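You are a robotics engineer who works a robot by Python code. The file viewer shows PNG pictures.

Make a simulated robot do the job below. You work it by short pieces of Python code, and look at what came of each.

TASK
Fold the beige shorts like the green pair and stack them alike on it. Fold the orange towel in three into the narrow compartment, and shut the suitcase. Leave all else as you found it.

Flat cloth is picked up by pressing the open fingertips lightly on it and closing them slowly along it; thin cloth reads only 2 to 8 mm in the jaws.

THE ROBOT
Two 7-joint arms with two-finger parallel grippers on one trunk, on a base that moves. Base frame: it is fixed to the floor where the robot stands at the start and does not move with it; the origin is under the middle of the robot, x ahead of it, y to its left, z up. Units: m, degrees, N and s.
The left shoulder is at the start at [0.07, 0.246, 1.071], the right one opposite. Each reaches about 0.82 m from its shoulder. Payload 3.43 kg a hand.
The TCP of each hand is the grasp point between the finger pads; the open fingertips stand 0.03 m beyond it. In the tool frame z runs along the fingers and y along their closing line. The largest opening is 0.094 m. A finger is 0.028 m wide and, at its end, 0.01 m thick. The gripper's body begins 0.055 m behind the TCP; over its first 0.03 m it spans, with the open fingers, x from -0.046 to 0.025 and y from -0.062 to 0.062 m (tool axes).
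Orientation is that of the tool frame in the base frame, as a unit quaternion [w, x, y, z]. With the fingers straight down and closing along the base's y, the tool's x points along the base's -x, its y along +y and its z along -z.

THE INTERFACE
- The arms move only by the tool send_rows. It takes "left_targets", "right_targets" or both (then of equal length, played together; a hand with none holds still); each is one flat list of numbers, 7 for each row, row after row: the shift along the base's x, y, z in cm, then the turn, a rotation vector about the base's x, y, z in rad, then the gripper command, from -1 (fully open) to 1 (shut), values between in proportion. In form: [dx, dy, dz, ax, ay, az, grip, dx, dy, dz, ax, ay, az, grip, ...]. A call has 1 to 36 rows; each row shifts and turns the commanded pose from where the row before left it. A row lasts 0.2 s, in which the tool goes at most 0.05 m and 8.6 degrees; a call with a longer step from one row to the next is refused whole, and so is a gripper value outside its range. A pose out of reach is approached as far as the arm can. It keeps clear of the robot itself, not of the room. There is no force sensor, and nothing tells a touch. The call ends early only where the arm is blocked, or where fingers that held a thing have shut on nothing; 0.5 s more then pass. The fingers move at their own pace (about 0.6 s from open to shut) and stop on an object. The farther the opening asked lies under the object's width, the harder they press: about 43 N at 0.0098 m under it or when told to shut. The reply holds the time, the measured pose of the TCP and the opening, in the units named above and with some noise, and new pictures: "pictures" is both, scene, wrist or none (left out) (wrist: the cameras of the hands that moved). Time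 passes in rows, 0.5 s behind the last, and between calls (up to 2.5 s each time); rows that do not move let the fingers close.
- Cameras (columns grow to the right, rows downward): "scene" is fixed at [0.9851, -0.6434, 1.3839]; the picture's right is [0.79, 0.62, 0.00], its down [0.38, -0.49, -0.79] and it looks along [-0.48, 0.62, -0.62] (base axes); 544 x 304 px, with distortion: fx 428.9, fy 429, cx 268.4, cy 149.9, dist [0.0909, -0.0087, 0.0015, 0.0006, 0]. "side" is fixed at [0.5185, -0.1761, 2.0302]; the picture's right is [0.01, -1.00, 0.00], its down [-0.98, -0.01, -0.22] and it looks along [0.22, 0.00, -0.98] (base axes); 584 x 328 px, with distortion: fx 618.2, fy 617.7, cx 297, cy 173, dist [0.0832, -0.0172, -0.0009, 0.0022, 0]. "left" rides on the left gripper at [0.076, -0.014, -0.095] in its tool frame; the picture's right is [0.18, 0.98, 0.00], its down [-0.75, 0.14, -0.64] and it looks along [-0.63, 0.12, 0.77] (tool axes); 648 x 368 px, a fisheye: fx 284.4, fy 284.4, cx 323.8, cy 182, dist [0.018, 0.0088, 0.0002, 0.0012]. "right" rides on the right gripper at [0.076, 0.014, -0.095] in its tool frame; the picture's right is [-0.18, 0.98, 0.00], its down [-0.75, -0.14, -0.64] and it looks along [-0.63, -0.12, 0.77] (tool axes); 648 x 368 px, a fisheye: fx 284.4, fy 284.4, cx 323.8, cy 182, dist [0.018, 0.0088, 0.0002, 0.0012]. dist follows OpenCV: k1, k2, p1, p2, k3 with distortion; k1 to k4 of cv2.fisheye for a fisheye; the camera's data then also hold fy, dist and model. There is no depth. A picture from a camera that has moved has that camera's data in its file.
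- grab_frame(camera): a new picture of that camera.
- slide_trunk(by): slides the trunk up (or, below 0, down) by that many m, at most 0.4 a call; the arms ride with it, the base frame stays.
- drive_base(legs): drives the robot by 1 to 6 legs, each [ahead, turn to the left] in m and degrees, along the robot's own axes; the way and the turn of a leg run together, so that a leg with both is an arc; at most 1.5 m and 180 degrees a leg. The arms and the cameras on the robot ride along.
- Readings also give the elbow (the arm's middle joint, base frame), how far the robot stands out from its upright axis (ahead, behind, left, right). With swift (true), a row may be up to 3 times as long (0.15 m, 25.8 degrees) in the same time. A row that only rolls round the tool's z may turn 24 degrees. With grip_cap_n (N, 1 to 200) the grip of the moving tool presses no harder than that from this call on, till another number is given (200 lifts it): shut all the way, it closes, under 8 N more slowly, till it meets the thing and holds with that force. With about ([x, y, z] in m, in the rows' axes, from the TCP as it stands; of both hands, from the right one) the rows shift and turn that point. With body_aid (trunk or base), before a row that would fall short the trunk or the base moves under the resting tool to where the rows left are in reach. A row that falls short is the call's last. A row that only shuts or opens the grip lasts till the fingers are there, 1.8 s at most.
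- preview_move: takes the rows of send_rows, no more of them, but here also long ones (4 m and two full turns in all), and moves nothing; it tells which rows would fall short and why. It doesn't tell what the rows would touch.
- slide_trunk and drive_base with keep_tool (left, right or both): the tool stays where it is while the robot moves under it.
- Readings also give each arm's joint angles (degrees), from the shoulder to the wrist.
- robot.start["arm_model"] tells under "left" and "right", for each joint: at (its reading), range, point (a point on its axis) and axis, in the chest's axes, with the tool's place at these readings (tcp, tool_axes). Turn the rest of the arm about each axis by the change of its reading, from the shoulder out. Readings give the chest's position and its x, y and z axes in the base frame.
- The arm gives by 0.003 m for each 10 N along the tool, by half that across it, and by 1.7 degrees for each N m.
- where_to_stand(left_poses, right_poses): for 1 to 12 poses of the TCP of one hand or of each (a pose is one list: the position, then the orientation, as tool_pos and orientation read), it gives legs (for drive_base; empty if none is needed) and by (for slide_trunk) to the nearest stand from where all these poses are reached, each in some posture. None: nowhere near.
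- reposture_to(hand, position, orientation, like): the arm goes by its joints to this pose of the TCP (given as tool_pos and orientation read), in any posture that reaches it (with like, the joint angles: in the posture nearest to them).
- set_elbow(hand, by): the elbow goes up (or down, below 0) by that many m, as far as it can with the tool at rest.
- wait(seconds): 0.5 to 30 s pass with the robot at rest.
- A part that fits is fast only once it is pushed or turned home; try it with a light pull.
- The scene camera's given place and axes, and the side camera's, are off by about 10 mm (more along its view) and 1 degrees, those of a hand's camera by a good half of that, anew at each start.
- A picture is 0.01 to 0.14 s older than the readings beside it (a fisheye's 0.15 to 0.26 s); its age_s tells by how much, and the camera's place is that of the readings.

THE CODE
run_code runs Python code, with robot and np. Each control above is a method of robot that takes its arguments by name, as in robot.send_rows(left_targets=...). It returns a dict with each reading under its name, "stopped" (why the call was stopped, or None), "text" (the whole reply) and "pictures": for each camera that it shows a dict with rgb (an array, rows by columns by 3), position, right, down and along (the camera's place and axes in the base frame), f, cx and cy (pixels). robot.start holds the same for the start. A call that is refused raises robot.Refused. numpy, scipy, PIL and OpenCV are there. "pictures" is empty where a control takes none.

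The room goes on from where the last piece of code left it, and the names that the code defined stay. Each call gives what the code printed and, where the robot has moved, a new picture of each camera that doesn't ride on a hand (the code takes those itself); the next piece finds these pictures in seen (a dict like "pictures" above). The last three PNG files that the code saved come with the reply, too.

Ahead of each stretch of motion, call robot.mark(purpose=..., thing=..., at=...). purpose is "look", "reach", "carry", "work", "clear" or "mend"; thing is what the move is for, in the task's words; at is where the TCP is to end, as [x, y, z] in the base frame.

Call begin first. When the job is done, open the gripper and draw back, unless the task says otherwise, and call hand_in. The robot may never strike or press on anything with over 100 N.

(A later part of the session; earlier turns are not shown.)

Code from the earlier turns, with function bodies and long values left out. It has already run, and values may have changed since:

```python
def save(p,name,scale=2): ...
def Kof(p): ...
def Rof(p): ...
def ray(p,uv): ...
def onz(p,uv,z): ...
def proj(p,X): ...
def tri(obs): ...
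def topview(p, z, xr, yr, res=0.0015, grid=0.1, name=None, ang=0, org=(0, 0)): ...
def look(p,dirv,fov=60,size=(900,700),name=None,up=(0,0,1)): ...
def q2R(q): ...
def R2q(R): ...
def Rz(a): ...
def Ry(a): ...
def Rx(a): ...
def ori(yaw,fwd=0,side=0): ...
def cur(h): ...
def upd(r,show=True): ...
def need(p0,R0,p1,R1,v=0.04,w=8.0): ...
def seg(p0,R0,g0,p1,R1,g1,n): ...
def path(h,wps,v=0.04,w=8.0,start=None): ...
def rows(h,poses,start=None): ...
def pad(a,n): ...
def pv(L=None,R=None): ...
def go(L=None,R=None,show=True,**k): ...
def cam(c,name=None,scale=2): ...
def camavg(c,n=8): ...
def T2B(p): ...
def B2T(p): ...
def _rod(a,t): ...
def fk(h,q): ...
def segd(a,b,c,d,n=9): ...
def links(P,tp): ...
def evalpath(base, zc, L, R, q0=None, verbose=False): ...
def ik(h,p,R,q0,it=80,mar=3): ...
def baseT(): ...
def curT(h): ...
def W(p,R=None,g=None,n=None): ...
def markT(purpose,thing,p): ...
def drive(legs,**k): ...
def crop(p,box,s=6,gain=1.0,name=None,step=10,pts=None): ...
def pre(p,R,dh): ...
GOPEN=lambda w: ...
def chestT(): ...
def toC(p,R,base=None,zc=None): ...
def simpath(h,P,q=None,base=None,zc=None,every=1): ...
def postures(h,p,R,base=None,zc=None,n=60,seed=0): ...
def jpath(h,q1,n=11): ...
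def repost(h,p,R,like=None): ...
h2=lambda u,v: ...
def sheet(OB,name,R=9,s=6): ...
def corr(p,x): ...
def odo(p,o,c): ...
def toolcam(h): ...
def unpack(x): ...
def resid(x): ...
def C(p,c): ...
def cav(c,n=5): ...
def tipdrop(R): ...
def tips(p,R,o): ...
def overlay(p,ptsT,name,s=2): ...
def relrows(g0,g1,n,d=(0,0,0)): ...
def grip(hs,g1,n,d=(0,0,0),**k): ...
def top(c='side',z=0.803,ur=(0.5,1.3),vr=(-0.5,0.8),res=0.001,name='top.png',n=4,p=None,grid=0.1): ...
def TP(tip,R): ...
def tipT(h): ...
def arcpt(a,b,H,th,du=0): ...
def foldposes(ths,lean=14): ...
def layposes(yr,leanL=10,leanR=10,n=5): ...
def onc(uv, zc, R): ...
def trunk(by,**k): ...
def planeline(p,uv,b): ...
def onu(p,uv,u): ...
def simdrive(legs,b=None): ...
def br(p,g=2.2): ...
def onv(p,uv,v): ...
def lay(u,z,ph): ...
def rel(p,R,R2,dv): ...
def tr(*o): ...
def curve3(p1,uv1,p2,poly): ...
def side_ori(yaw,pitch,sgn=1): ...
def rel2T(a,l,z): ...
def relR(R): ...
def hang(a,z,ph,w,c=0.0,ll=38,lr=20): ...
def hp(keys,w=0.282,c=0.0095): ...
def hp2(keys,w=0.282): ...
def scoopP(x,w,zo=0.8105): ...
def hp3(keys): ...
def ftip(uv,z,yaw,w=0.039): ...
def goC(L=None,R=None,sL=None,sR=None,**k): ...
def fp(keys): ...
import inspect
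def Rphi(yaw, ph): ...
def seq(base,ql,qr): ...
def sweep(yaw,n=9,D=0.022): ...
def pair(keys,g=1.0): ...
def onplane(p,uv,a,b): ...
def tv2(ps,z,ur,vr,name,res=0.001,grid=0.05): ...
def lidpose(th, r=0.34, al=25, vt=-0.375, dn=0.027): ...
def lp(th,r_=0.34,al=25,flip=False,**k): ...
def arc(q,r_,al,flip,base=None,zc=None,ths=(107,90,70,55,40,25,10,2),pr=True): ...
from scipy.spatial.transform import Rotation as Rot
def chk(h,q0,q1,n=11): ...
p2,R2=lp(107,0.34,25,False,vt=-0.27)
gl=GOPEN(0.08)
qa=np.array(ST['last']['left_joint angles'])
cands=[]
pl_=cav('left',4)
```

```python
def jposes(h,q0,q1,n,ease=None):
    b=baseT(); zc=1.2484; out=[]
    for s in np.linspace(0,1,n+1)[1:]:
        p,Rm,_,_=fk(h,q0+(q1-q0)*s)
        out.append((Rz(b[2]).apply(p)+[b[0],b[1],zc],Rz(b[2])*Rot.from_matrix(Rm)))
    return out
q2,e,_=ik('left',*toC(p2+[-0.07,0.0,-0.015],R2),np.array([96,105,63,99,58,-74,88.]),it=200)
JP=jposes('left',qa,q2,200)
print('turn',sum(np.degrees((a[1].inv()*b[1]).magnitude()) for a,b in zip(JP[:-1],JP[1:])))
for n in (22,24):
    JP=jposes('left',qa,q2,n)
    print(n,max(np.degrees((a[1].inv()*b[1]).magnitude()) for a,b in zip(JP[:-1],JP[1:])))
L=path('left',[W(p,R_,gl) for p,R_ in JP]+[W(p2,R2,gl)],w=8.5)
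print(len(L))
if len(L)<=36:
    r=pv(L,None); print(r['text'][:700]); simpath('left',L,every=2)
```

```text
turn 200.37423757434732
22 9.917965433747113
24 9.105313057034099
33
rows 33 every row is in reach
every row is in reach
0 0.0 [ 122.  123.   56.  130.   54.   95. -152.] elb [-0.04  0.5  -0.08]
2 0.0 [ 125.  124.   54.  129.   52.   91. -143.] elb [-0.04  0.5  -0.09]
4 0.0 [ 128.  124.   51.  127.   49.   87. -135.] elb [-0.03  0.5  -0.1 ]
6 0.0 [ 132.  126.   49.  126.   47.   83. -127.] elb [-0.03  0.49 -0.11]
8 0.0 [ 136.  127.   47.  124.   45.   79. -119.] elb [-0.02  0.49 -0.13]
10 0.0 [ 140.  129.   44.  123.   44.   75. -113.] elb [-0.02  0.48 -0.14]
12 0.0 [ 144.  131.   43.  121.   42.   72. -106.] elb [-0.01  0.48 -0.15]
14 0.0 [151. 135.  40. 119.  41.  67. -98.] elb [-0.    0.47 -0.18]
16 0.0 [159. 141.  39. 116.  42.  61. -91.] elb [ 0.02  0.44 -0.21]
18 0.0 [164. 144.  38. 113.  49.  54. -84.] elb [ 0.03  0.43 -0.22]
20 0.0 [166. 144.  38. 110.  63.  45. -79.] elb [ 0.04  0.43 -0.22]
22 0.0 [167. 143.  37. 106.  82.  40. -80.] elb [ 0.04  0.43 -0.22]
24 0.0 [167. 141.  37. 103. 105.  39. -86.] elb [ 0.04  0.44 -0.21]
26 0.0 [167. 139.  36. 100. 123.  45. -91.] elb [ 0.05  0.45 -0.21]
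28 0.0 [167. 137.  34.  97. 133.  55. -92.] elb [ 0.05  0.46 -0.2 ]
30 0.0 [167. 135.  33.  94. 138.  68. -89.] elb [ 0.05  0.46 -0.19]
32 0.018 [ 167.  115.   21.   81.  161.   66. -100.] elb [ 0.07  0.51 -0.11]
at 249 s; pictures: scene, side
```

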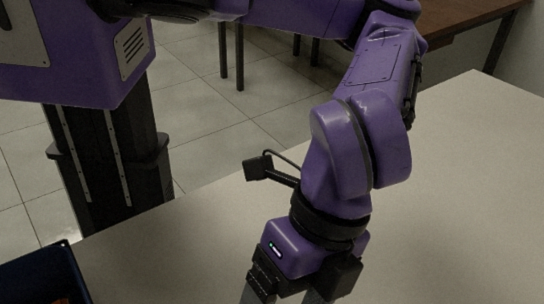

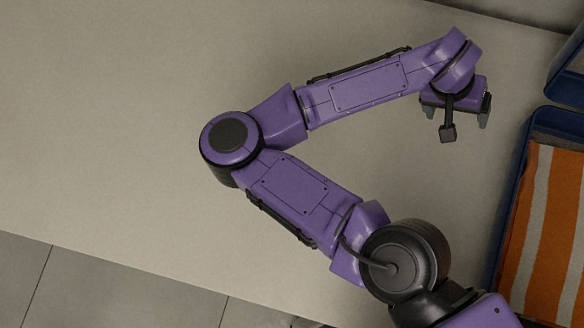

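```python
def longrows(h,poses,g):
    p0,R0=curT(h); out=[]
    for p,R_ in poses:
        d=T2B(np.array(p)-p0)*100; rv=T2B((R_*R0.inv()).as_rotvec())
        out+=[*map(float,d),*map(float,rv),float(g)]; p0,R0=np.array(p),R_
    return out
def pvl(poses,h='left',g=None):
    r=robot.preview_move(**{h+'_targets':longrows(h,poses,gl if g is None else g)}); return r['text'][:600]
ARC=[lp(107)]+[lp(t) for t in (90,70,50,30,15,2)]
print(pvl(jposes('left',qa,q2,24)+[(p2,R2)]+ARC))
# wrist bend first, with little roll while it is nearly straight
def via(qa,q2,f=0.55):
    k1=qa+(q2-qa)*0.3; k1[5]=35; k1[6]=qa[6]+0.4*(q2[6]-qa[6])
    k2=qa+(q2-qa)*0.7; k2[5]=-30; k2[6]=k1[6]+45
    return k1,k2
k1,k2=via(qa,q2)
P=jposes('left',qa,k1,8)+jposes('left',k1,k2,8)+jposes('left',k2,q2,8)
print(pvl(P+[(p2,R2)]+ARC))
simpath('left',path('left',[W(p,R_,gl) for p,R_ in P]),every=3)
```

```text
every row is in reach
every row is in reach
0 0.0 [ 122.  123.   56.  130.   54.   95. -151.] elb [-0.04  0.5  -0.09]
3 0.0 [ 127.  124.   52.  129.   50.   88. -135.] elb [-0.03  0.5  -0.1 ]
6 0.0 [ 134.  127.   48.  126.   46.   82. -121.] elb [-0.03  0.49 -0.12]
9 0.0 [ 141.  130.   44.  124.   43.   76. -108.] elb [-0.02  0.48 -0.15]
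12 0.0 [148. 134.  42. 122.  41.  71. -97.] elb [-0.01  0.47 -0.17]
15 0.0 [156. 140.  40. 120.  40.  67. -88.] elb [ 0.    0.45 -0.2 ]
18 0.0 [163. 144.  39. 115.  51.  52. -91.] elb [ 0.03  0.43 -0.22]
21 0.0 [ 166.  144.   38.  109.   78.   40. -105.] elb [ 0.04  0.43 -0.22]
24 0.0 [ 167.  142.   37.  104.  106.   40. -122.] elb [ 0.04  0.44 -0.22]
27 0.0 [ 167.  141.   36.  102.  117.   43. -118.] elb [ 0.05  0.44 -0.21]
30 0.0 [ 167.  139.   36.  100.  126.   47. -113.] elb [ 0.05  0.45 -0.21]
33 0.0 [ 167.  138.   35.   98.  132.   53. -106.] elb [ 0.05  0.45 -0.2 ]
36 0.0 [167. 136.  34.  96. 136.  60. -98.] elb [ 0.05  0.46 -0.2 ]
39 0.0 [166. 133.  32.  94. 141.  67. -90.] elb [ 0.05  0.47 -0.19]
at 249 s; pictures: scene, side
```

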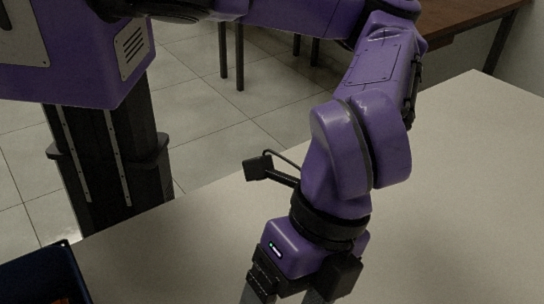

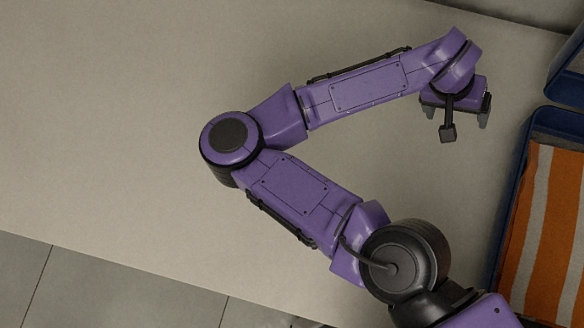

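```python
q2,e,_=ik('left',*toC(p2+[-0.09,0.01,-0.02],R2),np.array([96,105,63,99,58,-74,88.]),it=200)
JP=jposes('left',qa,q2,400)
ang=np.r_[0,np.cumsum([np.degrees((a[1].inv()*b[1]).magnitude()) for a,b in zip(JP[:-1],JP[1:])])]
idx=[int(np.argmin(abs(ang-a))) for a in np.linspace(0,ang[-1],27)[1:]]
P=[JP[i] for i in idx]
# blend the last stretch toward the pre-grasp so that the hand does not go back and forth
for j in range(len(P)):
    s=np.clip((j-17)/8,0,1); s=s*s*(3-2*s)
    P[j]=(P[j][0]+s*np.array([0.06,-0.005,0.013]),P[j][1])
P.append((p2,R2))
for p,R_ in P[12:]:
    B=np.array([p+R_.apply(x) for x in [(0,0.055,0.03),(0,-0.055,0.03),(0.1,0,-0.095),(-0.046,0.062,-0.06),(-0.046,-0.062,-0.06),(0.025,0.062,-0.06),(0.025,-0.062,-0.06)]])
    print(np.round(p,3),round(B[:,0].max(),3),round(B[:,1].min(),3))
print(pvl(P+ARC))
L=path('left',[W(p,R_,gl,1) for p,R_ in P],w=8.5); print(len(L))
r=pv(L,None); print(r['text'][:200])
```

```text
[ 1.141 -0.222  1.084] 1.195 -0.256
[ 1.147 -0.225  1.095] 1.201 -0.265
[ 1.151 -0.227  1.107] 1.206 -0.273
[ 1.153 -0.23   1.118] 1.209 -0.281
[ 1.153 -0.232  1.129] 1.21 -0.286
[ 1.151 -0.234  1.139] 1.21 -0.29
[ 1.15  -0.237  1.149] 1.21 -0.293
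[ 1.152 -0.239  1.16 ] 1.213 -0.294
[ 1.155 -0.24   1.17 ] 1.217 -0.293
[ 1.158 -0.242  1.179] 1.22 -0.291
[ 1.16  -0.243  1.187] 1.222 -0.287
[ 1.159 -0.243  1.192] 1.22 -0.282
[ 1.155 -0.242  1.197] 1.214 -0.275
[ 1.146 -0.241  1.198] 1.206 -0.269
[ 1.176 -0.246  1.205] 1.236 -0.274
every row is in reach
27
rows 27 every row is in reach
every row is in reach
at 249 s; pictures: scene, side
```

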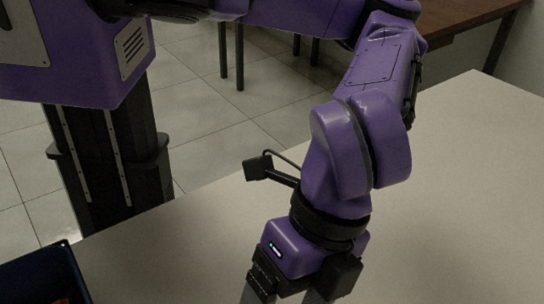

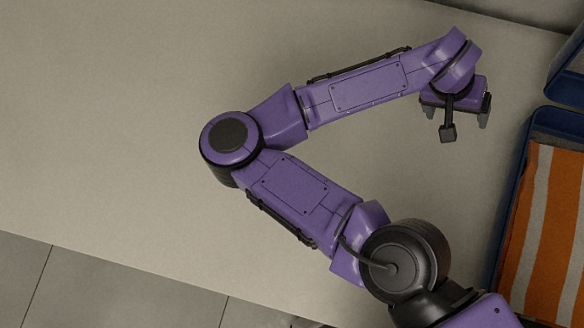

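```python
P=P[:-1]
for j in range(16,len(P)):
    s=(j-15)/(len(P)-1-15)
    P[j]=(P[15][0]+(p2-P[15][0])*np.array([s,s,1-(1-s)**1.5]),P[j][1])
print(pvl(P+ARC))
L=path('left',[W(p,R_,gl,1) for p,R_ in P],w=8.5)
r=pv(L,None); print(r['text'][:200])
if 'every row' in r['text']:
    markT('reach','suitcase lid',lp(107)[0])
    r=go(L,None)
    pl_=cav('left',4); save(pl_,'l.png')
```

```text
every row is in reach
rows 26 every row is in reach
every row is in reach
t 256.5 stopped None base [0.3337, -0.372, -58.5] chest z 1.2476
  left [1.0675, -0.5526, 1.2051] [0.719, 0.416, -0.353, 0.431] open 0.0806 J [83.1, 88.9, 76.8, 75.1, 65.0, -81.9, 98.4] elb [0.847, -0.183, 1.237]
  right [0.3023, -0.8522, 1.0094] [0.13, 0.146, 0.981, -0.015] open 0.0939 J [101.0, 87.9, 68.0, 134.6, -76.0, -79.0, 28.1] elb [-0.064, -0.744, 1.244]
  err left [ 0.0009  0.0002 -0.    ] 0.3
at 256 s; pictures: scene, side, l.png
```

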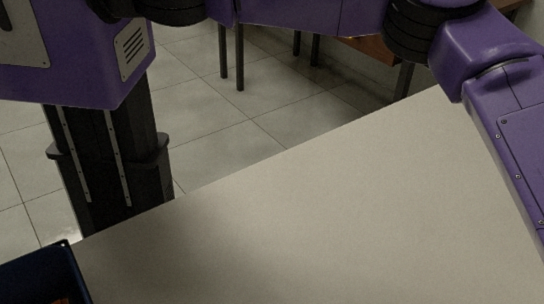

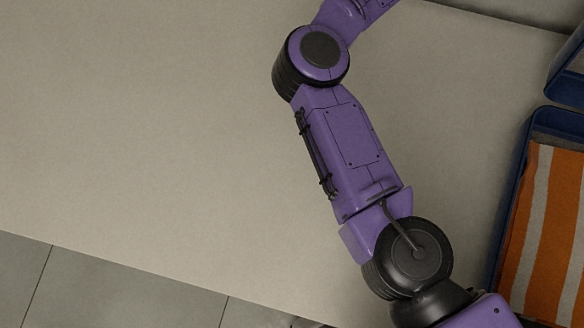

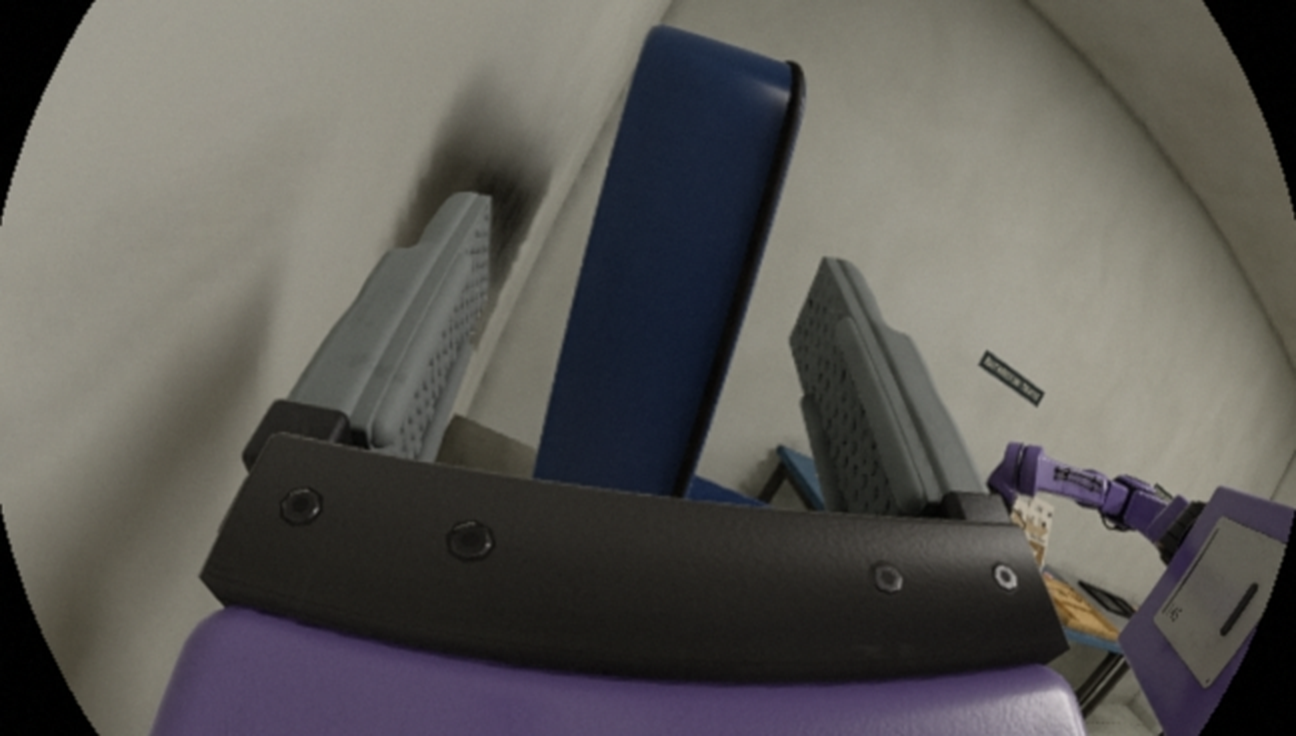

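```python
def onV(p,uv,v):
    o=B2T(np.array(p['position'])); x=B2T(onz(p,uv,o[2]-1)[0]); d=x-o
    if d[1]>0: d=-d
    return o+d*(v-o[1])/d[1]
def ray(p,uv):
    import cv2
    return br(p,uv) if False else None
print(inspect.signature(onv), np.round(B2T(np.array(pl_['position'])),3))
outer=[(640,50),(620,130),(597,210),(575,300),(555,380),(535,475)]
rim=[(804,100),(790,160),(765,250),(738,340),(712,420),(688,492)]
for nm,pts,v in (('outer',outer,-0.355),('rim',rim,-0.353),('top',[(660,26),(720,40),(795,62)],-0.38)):
    X=np.array([np.ravel(onv(pl_,h2(*x),v)) for x in pts]); print(nm); print(np.round(X,4))
    if nm!='top':
        k=np.polyfit(X[:,2],X[:,0],1); print('lean',np.degrees(np.arctan(k[0])),'u at 0.9',np.polyval(k,0.9),'u at 1.22',np.polyval(k,1.22))
print(tipT('left'))
```

```text
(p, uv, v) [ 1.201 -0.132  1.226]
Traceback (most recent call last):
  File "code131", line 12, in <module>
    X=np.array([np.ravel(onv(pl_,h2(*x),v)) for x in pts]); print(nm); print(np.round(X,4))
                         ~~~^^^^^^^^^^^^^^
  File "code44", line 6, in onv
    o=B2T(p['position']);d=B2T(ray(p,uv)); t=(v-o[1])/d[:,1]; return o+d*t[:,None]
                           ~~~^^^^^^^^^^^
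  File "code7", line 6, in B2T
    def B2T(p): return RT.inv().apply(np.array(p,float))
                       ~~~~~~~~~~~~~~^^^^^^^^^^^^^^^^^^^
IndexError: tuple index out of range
at 256 s; pictures: none, as the robot has not moved
```

```python
import cv2
print({k:(v if k!='rgb' else None) for k,v in pl_.items()})
def ray(p,uv):
    uv=np.array(uv,float).reshape(-1,1,2)
    K=np.array([[p['f'],0,p['cx']],[0,p.get('fy',p['f']),p['cy']],[0,0,1.]])
    dist=np.array(p['dist'],float)
    if len(dist)==4:
        m=((uv[:,0,:]-K[:2,2])/np.diag(K)[:2]); td=np.linalg.norm(m,axis=1); t=td.copy()
        for _ in range(20): t=td/(1+dist[0]*t**2+dist[1]*t**4+dist[2]*t**6+dist[3]*t**8)
        c=np.c_[m/np.maximum(td,1e-9)[:,None]*np.sin(t)[:,None],np.cos(t)]
    else:
        n=cv2.undistortPoints(uv,K,dist)[:,0,:]; c=np.c_[n,np.ones(len(n))]; c/=np.linalg.norm(c,axis=1)[:,None]
    return c@np.array([p['right'],p['down'],p['along']])
for nm,pts,v in (('outer',outer,-0.355),('rim',rim,-0.353),('top',[(660,26),(720,40),(795,62)],-0.38)):
    X=np.array([np.ravel(onv(pl_,h2(*x),v)) for x in pts]); print(nm); print(np.round(X,4))
    if nm!='top':
        k=np.polyfit(X[:,2],X[:,0],1); print('lean',np.degrees(np.arctan(k[0])),'u at 0.9',np.polyval(k,0.9),'u at 1.22',np.polyval(k,1.22))
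print(tipT('left'))
# check: fingertip corners
pT,RT_=curT('left')
for x in [(490,196),(824,258)]:
    o=B2T(np.array(pl_['position'])); d=B2T(ray(pl_,h2(*x)))[0]
    ol=RT_.inv().apply(o-pT); dl=RT_.inv().apply(d); print(np.round(ol+dl*(0.03-ol[2])/dl[2],4))
```

```text
{'position': array([ 1.1211, -0.4505,  1.226 ]), 'right': array([-0.824 ,  0.3332,  0.4582]), 'down': array([-0.3236,  0.3871, -0.8634]), 'along': array([-0.4651, -0.8597, -0.2111]), 'f': 284.4, 'cx': 323.8, 'cy': 182.0, 'fy': 284.4, 'dist': array([0.018 , 0.0088, 0.0002, 0.0012]), 'model': 'fisheye', 'age_s': 0.195, 'rgb': None}
outer
[[ 1.2111 -0.355   1.2872]
 [ 1.2031 -0.355   1.2551]
 [ 1.1968 -0.355   1.2233]
 [ 1.1888 -0.355   1.1877]
 [ 1.1819 -0.355   1.1541]
 [ 1.1719 -0.355   1.1103]]
lean 12.361385434317524 u at 0.9 1.1258833233830239 u at 1.22 1.1960138301576522
rim
[[ 1.1452 -0.353   1.3022]
 [ 1.1387 -0.353   1.2773]
 [ 1.1303 -0.353   1.2403]
 [ 1.1221 -0.353   1.2026]
 [ 1.1146 -0.353   1.1671]
 [ 1.1071 -0.353   1.132 ]]
lean 12.501004276217262 u at 0.9 1.0553361941964683 u at 1.22 1.126284370872533
top
[[ 1.2099 -0.38    1.3081]
 [ 1.1842 -0.38    1.3157]
 [ 1.1502 -0.38    1.3252]]
[ 1.1798 -0.2724  1.2172]
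[ 0.013  -0.0412  0.03  ]
[0.0126 0.0417 0.03  ]
at 256 s; pictures: none, as the robot has not moved
```

```python
HU,HZ=1.054,0.901; TH0=102.4
def LP(th,vt=-0.377,dn=0.034,r_=0.34): return lp(th,r_,25,False,vt=vt,dn=dn)
pa,Ra=LP(TH0,vt=-0.325); pb,Rb=LP(TH0)
print(np.round(pa,3),np.round(pb,3))
print(pvl([(pa,Ra),(pb,Rb)]+[LP(t) for t in (90,70,50,30,15,2)]+[LP(2,vt=-0.30)]))
L=path('left',[W(pa,Ra,-1,2),W(pb,Rb,-1,3),W(pb,Rb,GOPEN(0.073),2)])
markT('reach','suitcase lid',pb)
r=go(L[:2],None)
pl_=cav('left',4); save(pl_,'l.png')
for nm,pts in (('x',[]),): pass
```

```text
[ 1.159 -0.3    1.213] [ 1.158 -0.352  1.213]
every row is in reach
t 257.5 stopped None base [0.3337, -0.372, -58.5] chest z 1.2476
  left [1.034, -0.6003, 1.2137] [0.708, 0.393, -0.372, 0.454] open 0.0939 J [84.9, 86.7, 77.0, 81.5, 64.0, -74.1, 86.7] elb [0.851, -0.193, 1.237]
  right [0.3021, -0.8521, 1.0094] [0.13, 0.146, 0.981, -0.015] open 0.0939 J [101.0, 87.9, 68.0, 134.6, -76.0, -79.0, 28.1] elb [-0.064, -0.744, 1.244]
  err left [-0.0013  0.0004  0.0003] 0.4
at 257 s; pictures: scene, side, l.png
```

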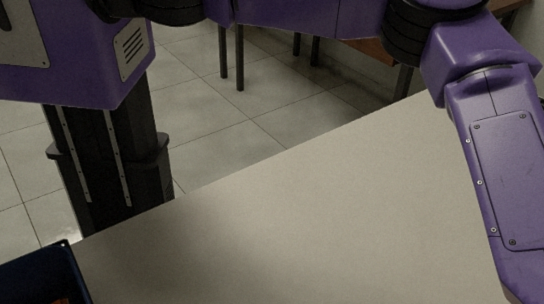

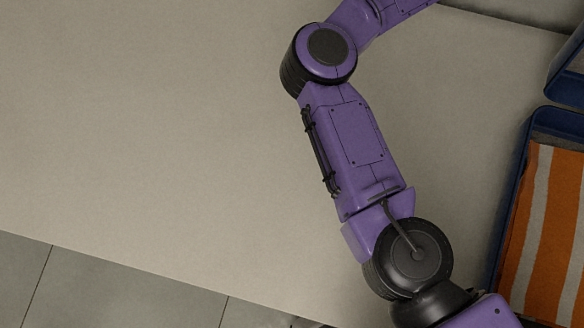

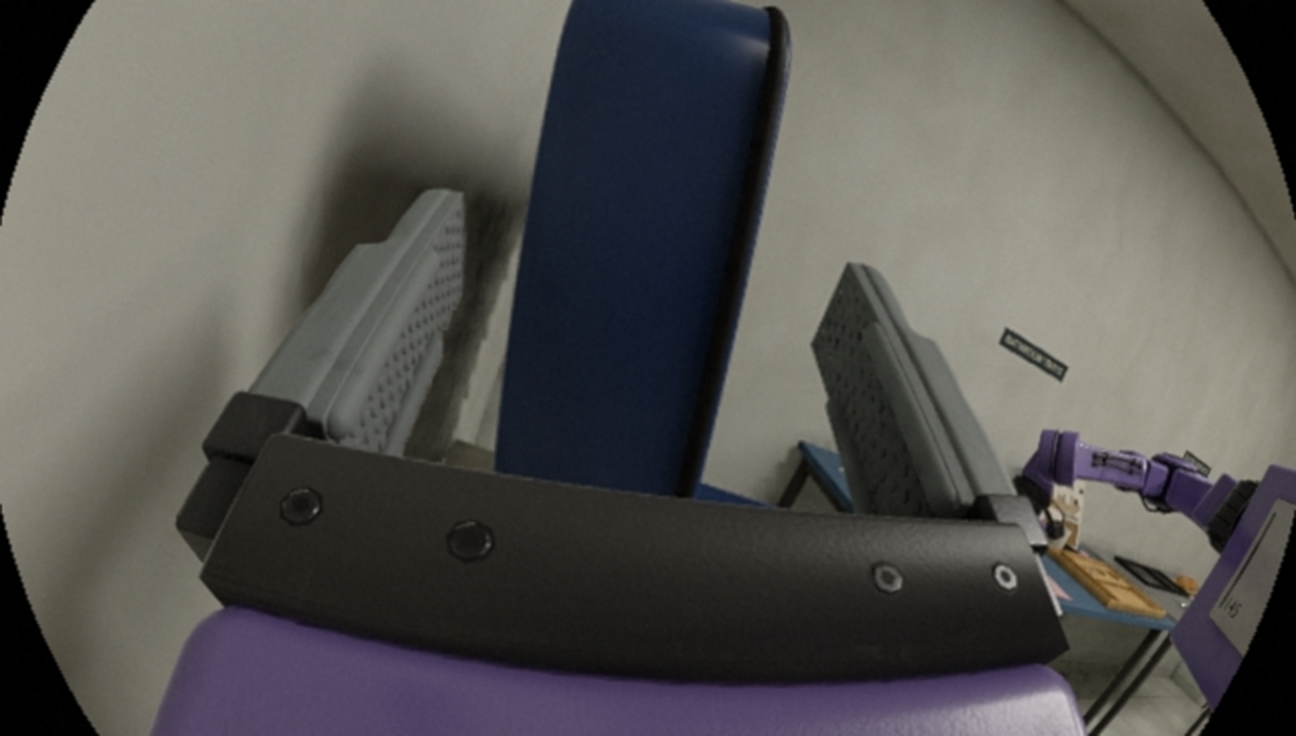

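```python
outer=[(560,40),(540,130),(525,220),(512,310),(502,400),(496,465)]
rim=[(790,60),(775,150),(756,240),(736,330),(715,420),(700,490)]
for nm,pts,v in (('outer',outer,-0.355),('rim',rim,-0.353)):
    X=np.array([np.ravel(onv(pl_,h2(*x),v)) for x in pts])
    k=np.polyfit(X[:,2],X[:,0],1); print(nm,'lean',np.degrees(np.arctan(k[0])),'u at 0.9',np.polyval(k,0.9),'u at 1.22',np.polyval(k,1.22))
print(tipT('left'))
```

```text
outer lean 12.289878882028194 u at 0.9 1.1251487680717769 u at 1.22 1.1948608394456304
rim lean 12.34038521199141 u at 0.9 1.055083756907785 u at 1.22 1.125091352851894
[ 1.1596 -0.3273  1.2261]
at 257 s; pictures: none, as the robot has not moved
```

```python
gs=GOPEN(0.0735)
L=path('left',[W(pb,Rb,-1,3),W(pb,Rb,gs,2)])
markT('reach','suitcase lid',pb)
r=go(L,None)
markT('work','suitcase lid',LP(3)[0])
L=path('left',[W(*LP(t),gs,1) for t in (101.2,99,96,92,88,84)])
r=go(L,None)
pl_=cav('left',4); save(pl_,'l.png'); pr_=cav('right',3); save(pr_,'r.png')
```

```text
t 259.3 stopped None base [0.3337, -0.372, -58.5] chest z 1.2476
  left [1.0219, -0.651, 1.2127] [0.706, 0.392, -0.377, 0.453] open 0.0745 J [85.6, 80.3, 76.7, 80.3, 64.9, -69.2, 81.6] elb [0.862, -0.224, 1.235]
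  right [0.3027, -0.8523, 1.0094] [0.13, 0.146, 0.981, -0.015] open 0.0939 J [101.0, 87.9, 68.0, 134.6, -76.0, -79.0, 28.1] elb [-0.064, -0.744, 1.244]
  err left [ 0.0017 -0.0005 -0.0007] 0.4
t 261.1 stopped None base [0.3337, -0.372, -58.5] chest z 1.2476
  left [0.92, -0.6197, 1.2299] [0.661, 0.284, -0.457, 0.523] open 0.0745 J [87.9, 92.9, 76.4, 103.5, 59.5, -65.7, 59.8] elb [0.838, -0.165, 1.24]
  right [0.302, -0.8522, 1.0093] [0.13, 0.146, 0.981, -0.015] open 0.0939 J [101.0, 88.0, 68.0, 134.6, -76.0, -79.1, 28.0] elb [-0.064, -0.744, 1.244]
  err left [-0.0008  0.0006 -0.0002] 0.2
at 261 s; pictures: scene, side, l.png, r.png
```

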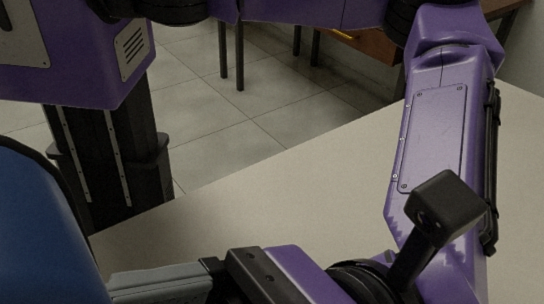

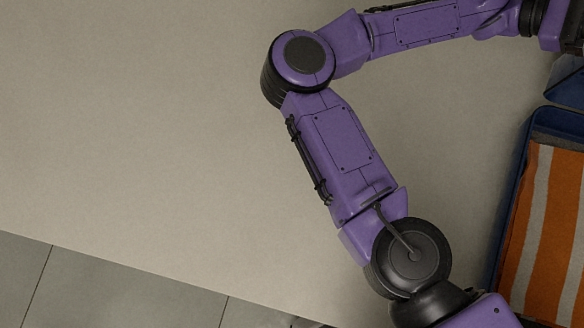

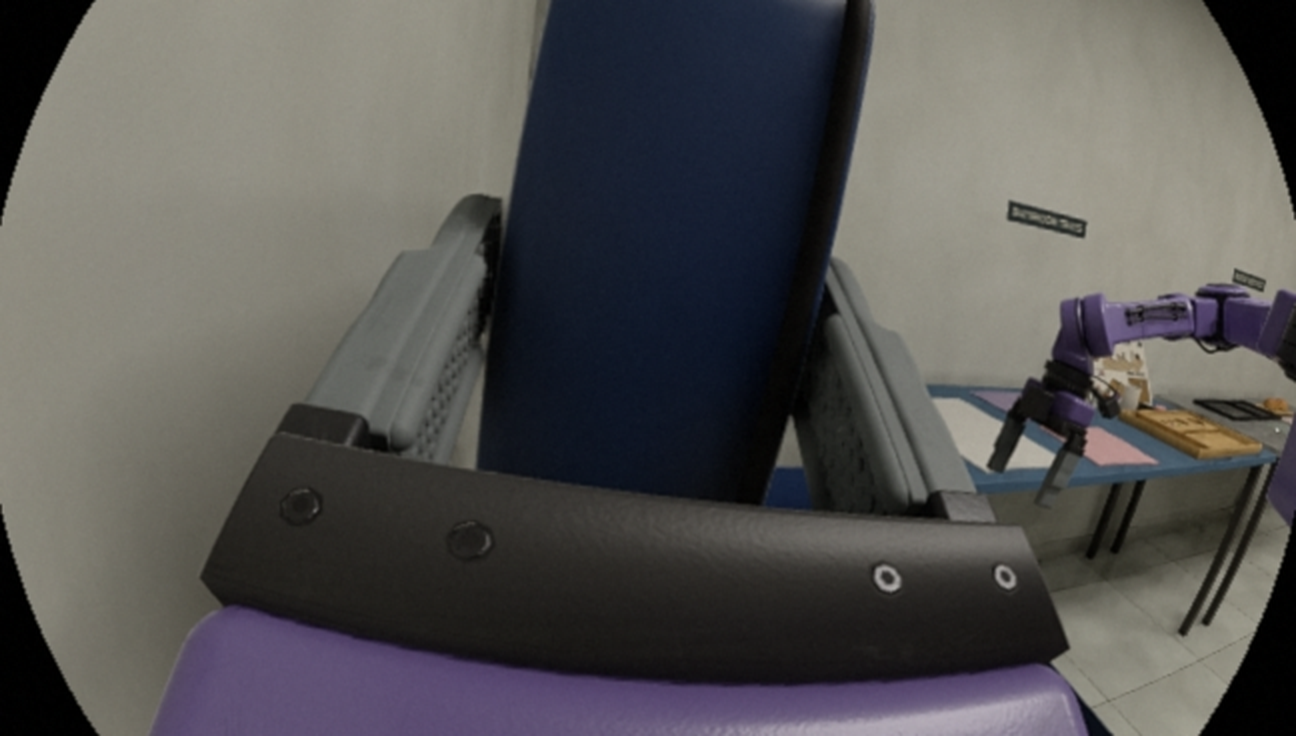

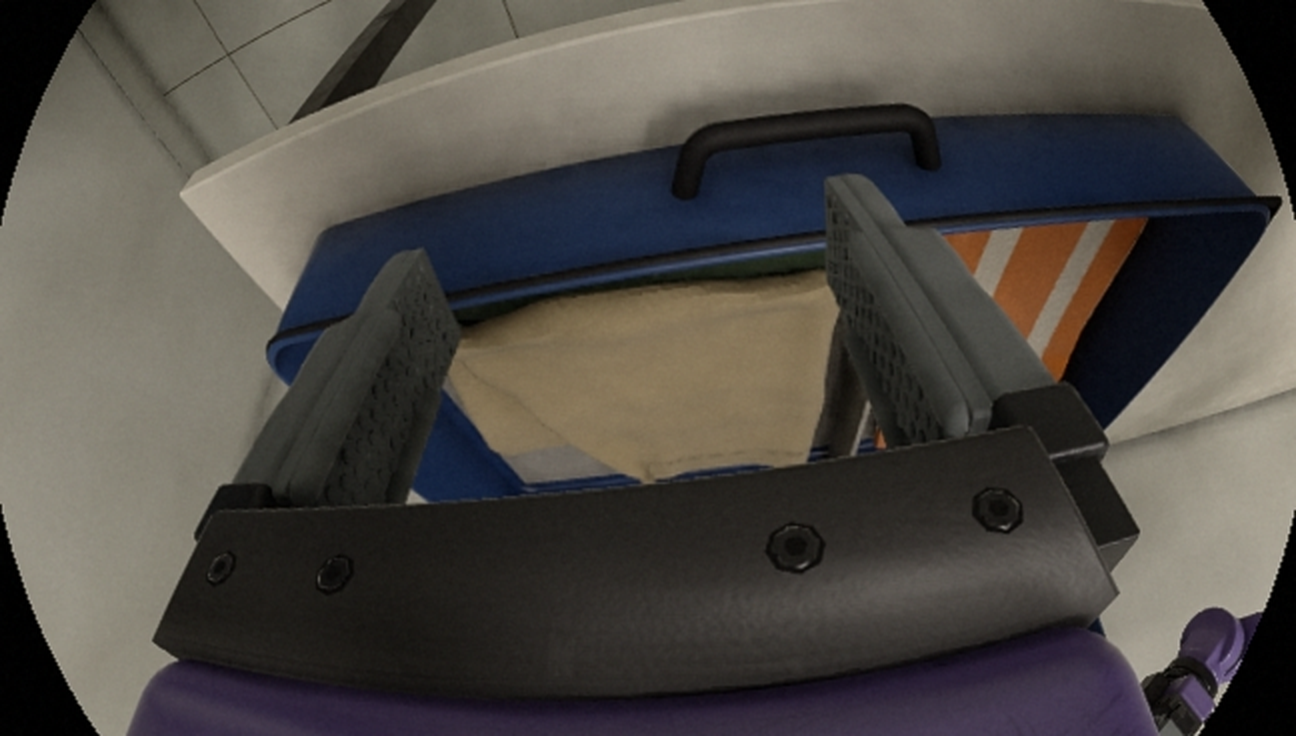

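```python
ths=list(np.arange(80,14,-5))+[12,10]
L=path('left',[W(*LP(t),gs,1) for t in ths])
r=pv(L,None); print(r['text'][:200])
if 'every row' in r['text']:
    markT('work','suitcase lid',LP(3)[0])
    r=go(L,None)
    pl_=cav('left',4); save(pl_,'l.png'); pr_=cav('right',3); save(pr_,'r.png')
```

```text
rows 16 every row is in reach
every row is in reach
t 264.8 stopped None base [0.3337, -0.372, -58.5] chest z 1.2476
  left [0.6178, -0.5289, 0.9916] [0.312, -0.191, -0.653, 0.663] open 0.0745 J [72.7, 88.1, 46.5, 129.1, 39.9, -55.6, -54.6] elb [0.842, -0.175, 1.219]
  right [0.3018, -0.8526, 1.0091] [0.13, 0.146, 0.981, -0.014] open 0.0939 J [101.0, 88.0, 68.0, 134.6, -76.0, -79.0, 28.0] elb [-0.064, -0.744, 1.244]
  err left [-0.0006 -0.0005  0.0003] 0.2
at 265 s; pictures: scene, side, l.png, r.png
```

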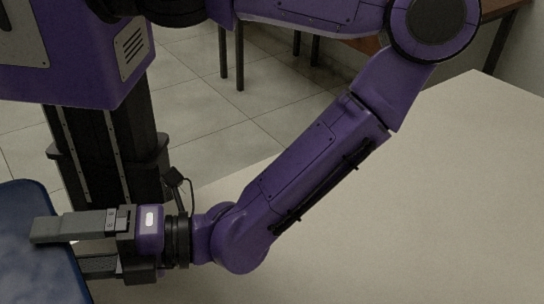

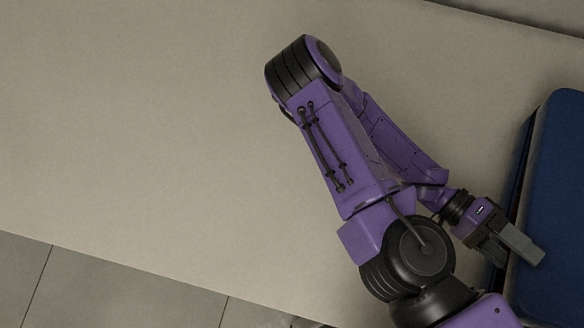

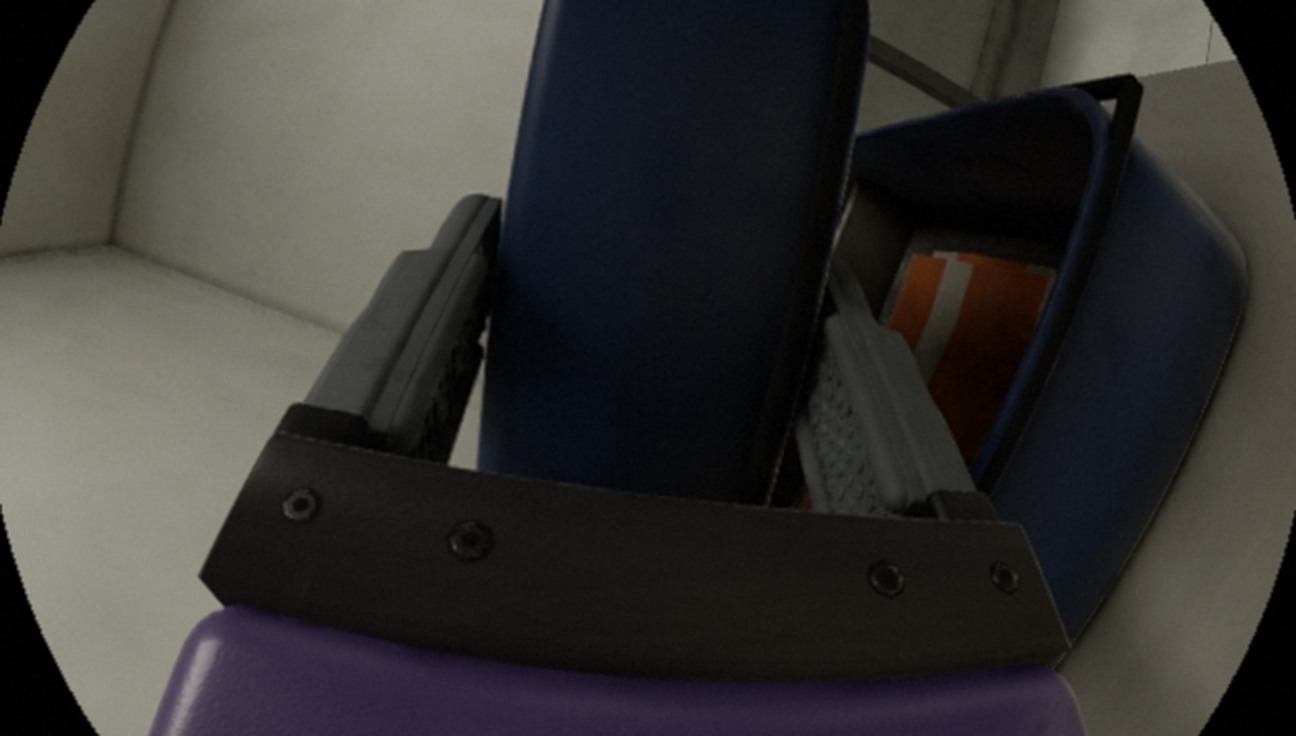

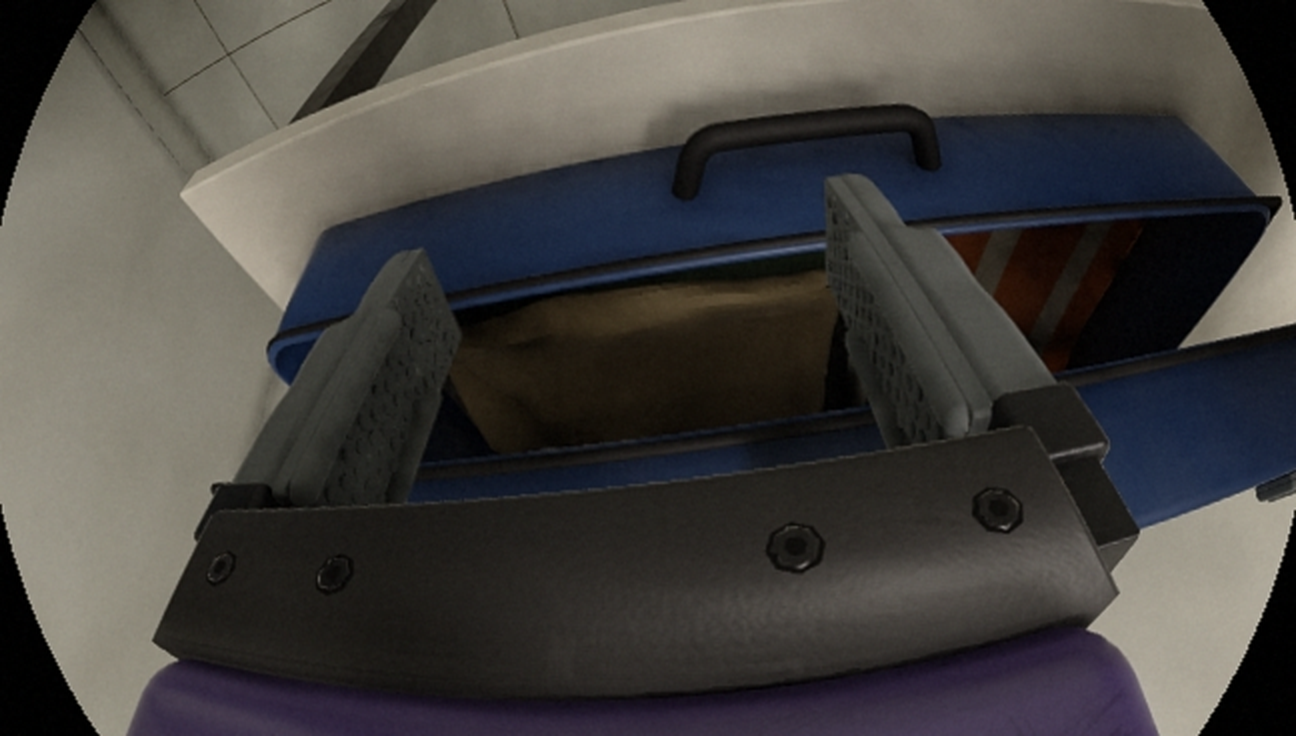

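```python
pT,RT_=curT('left'); o=B2T(np.array(pl_['position'])); ol=RT_.inv().apply(o-pT)
for x in [(500,199),(475,194),(455,207),(432,249),(402,252),(300,403)]:
    dl=RT_.inv().apply(B2T(ray(pl_,h2(*x)))[0]); print(x,np.round(ol+dl*(0.0135-ol[0])/dl[0],4))
for x in [(1108,130),(1085,240),(1045,350),(985,470)]:
    print('base rim',np.round(onv(pl_,h2(*x),-0.345),4))
for x in [(868,40),(850,180),(815,340),(775,490)]:
    print('lid rim',np.round(onv(pl_,h2(*x),-0.345),4))
print(tipT('left'))
```

```text
(500, 199) [ 0.0135 -0.0387  0.0297]
(475, 194) [ 0.0135 -0.0451  0.0306]
(455, 207) [ 0.0135 -0.0476  0.0226]
(432, 249) [ 0.0135 -0.0467  0.0034]
(402, 252) [ 0.0135 -0.0522  0.0008]
(300, 403) [ 0.0135 -0.0531 -0.0415]
base rim [[ 0.639  -0.345   0.8944]]
base rim [[ 0.6712 -0.345   0.8914]]
base rim [[ 0.7034 -0.345   0.8916]]
base rim [[ 0.7395 -0.345   0.8938]]
lid rim [[ 0.6569 -0.345   0.9701]]
lid rim [[ 0.6888 -0.345   0.9635]]
lid rim [[ 0.7242 -0.345   0.9576]]
lid rim [[ 0.7604 -0.345   0.9516]]
[ 0.7242 -0.3702  0.9938]
at 265 s; pictures: none, as the robot has not moved
```

```python
K=[(7.5,-0.375),(5.2,-0.372),(3.5,-0.369),(2.5,-0.366),(2.3,-0.360),(2.2,-0.353),(2.1,-0.346),(2.1,-0.338),(2.1,-0.325),(2.1,-0.31)]
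L=path('left',[W(*LP(t,vt=v),gs,1) for t,v in K])
r=pv(L,None); print(r['text'][:200])
if 'every row' in r['text']:
    markT('work','suitcase lid',LP(2.1,vt=-0.31)[0])
    r=go(L,None)
    pl_=cav('left',4); save(pl_,'l.png'); pr_=cav('right',3); save(pr_,'r.png')
```

```text
rows 10 every row is in reach
every row is in reach
t 266.8 stopped stopped in row 9 (left hand): the held thing left the tool; the commanded pose is now the measured one base [0.3337, -0.372, -58.5] chest z 1.2477
  left [0.621, -0.4864, 0.9473] [-0.268, 0.24, 0.66, -0.66] open 0.0733 J [69.0, 88.2, 42.2, 123.9, 38.2, -60.3, -63.8] elb [0.839, -0.171, 1.217]
  right [0.3015, -0.8522, 1.0091] [0.13, 0.146, 0.981, -0.014] open 0.0939 J [101.0, 88.0, 67.9, 134.6, -76.1, -79.0, 28.0] elb [-0.064, -0.744, 1.244]
STOP time: 266.8
left_tool_pos: [0.621, -0.4864, 0.9473]
left_orientation: [-0.268, 0.24, 0.66, -0.66]
left_opening: 0.0733
left_joint angles: [69.0, 88.2, 42.2, 123.9, 38.2, -60.3, -63.8]
left_elbow: [0.839, -0.171, 1.217]
right_tool_pos: [0.3015, -0.8522, 1.0091]
right_orientation: [0.13, 0.146, 0.981, -0.014]
right_opening: 0.0939
right_joint angles: [101.0, 88.0, 67.9, 134.6, -76.1, -79.0, 28.0]
right_elbow: [-0.064, -0.744, 1.244]
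left joints allow a turn about the tool's z of: [100.0, -230.0]
trunk travel left (down, up): [-0.828, 0.012]
robot x, y, heading: [0.3337, -0.372, -58.5]
stands out: [0.44, 0.27, 0.6, 0.6]
chest position: [0.3358, -0.373, 1.2477]
chest axes: [[0.5202, -0.8541, 0.0], [0.8541, 0.5202, 0.0002], [-0.0002, -0.0002, 1.0]]
stopped in row 9 (left hand): the held thing left the tool; the commanded pose is now the measured one
  err left [-0.0078 -0.0249  0.0003] 0.3
at 267 s; pictures: scene, side, l.png, r.png
```

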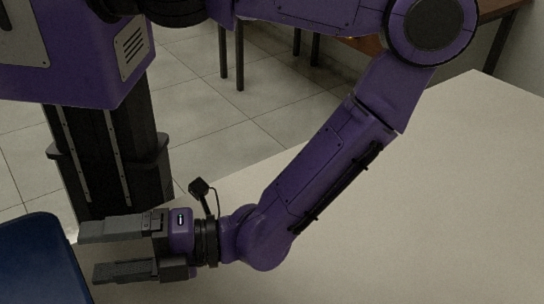

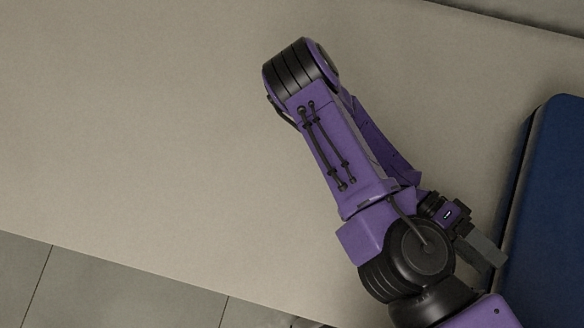

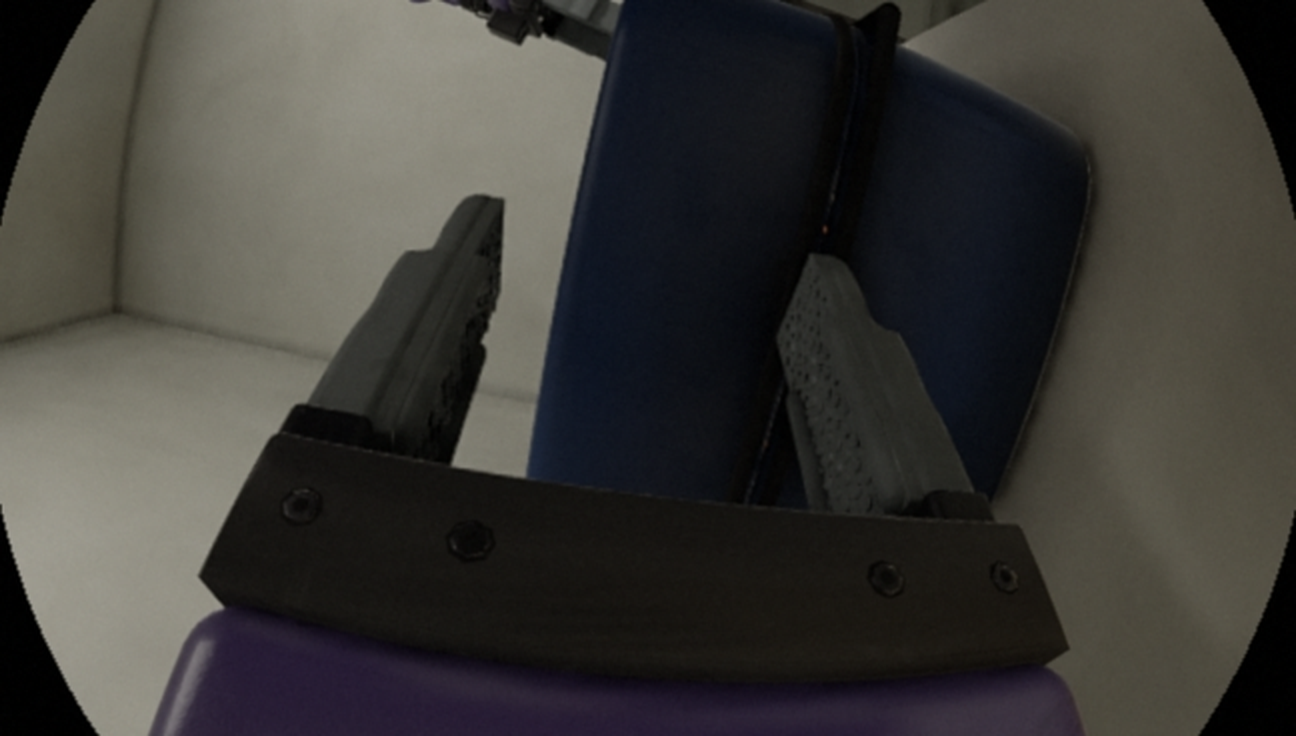

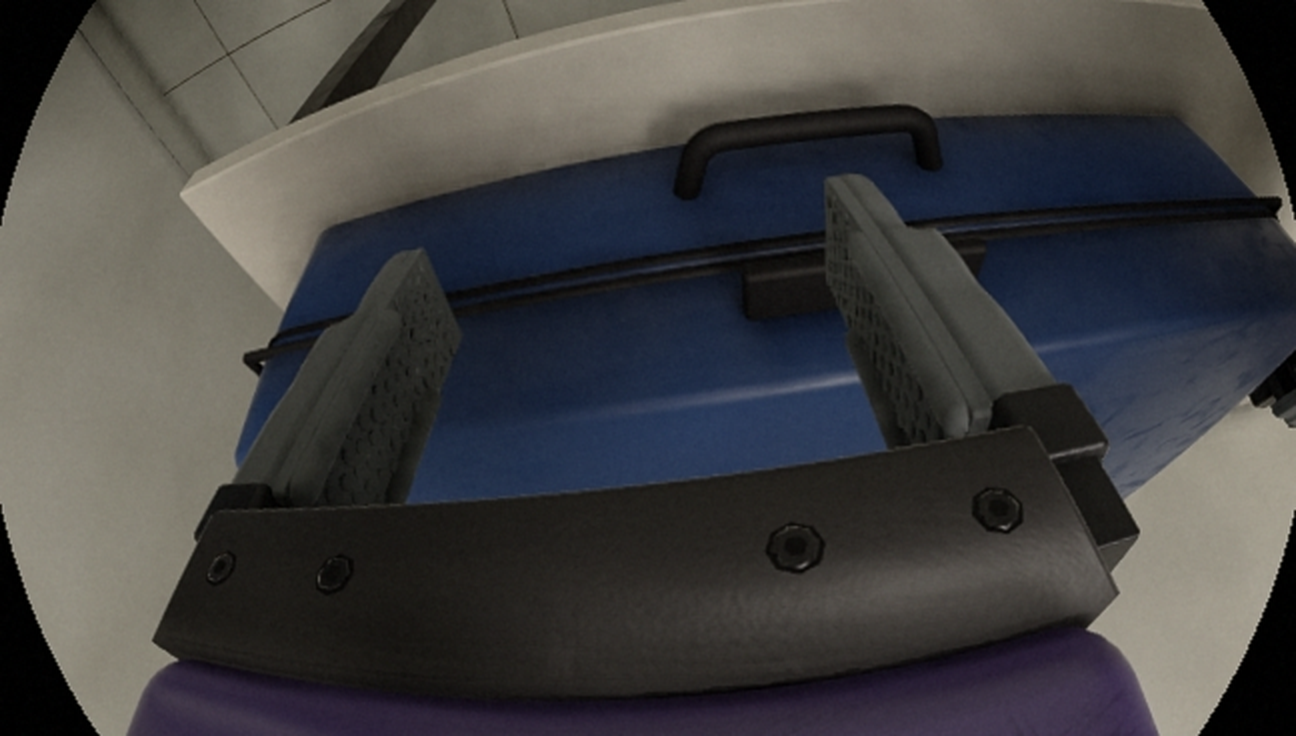

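```python
pl_=cav('left',10); pr_=cav('right',10)
crop(pr_,(290,85,520,180),6,1.8,'a.png')
crop(pl_,(345,0,480,260),4,3.0,'b.png')
p=cav('scene',6); crop(p,(0,190,150,304),7,2.0,'c.png')
```

```text
at 267 s; pictures: a.png, b.png, c.png
```

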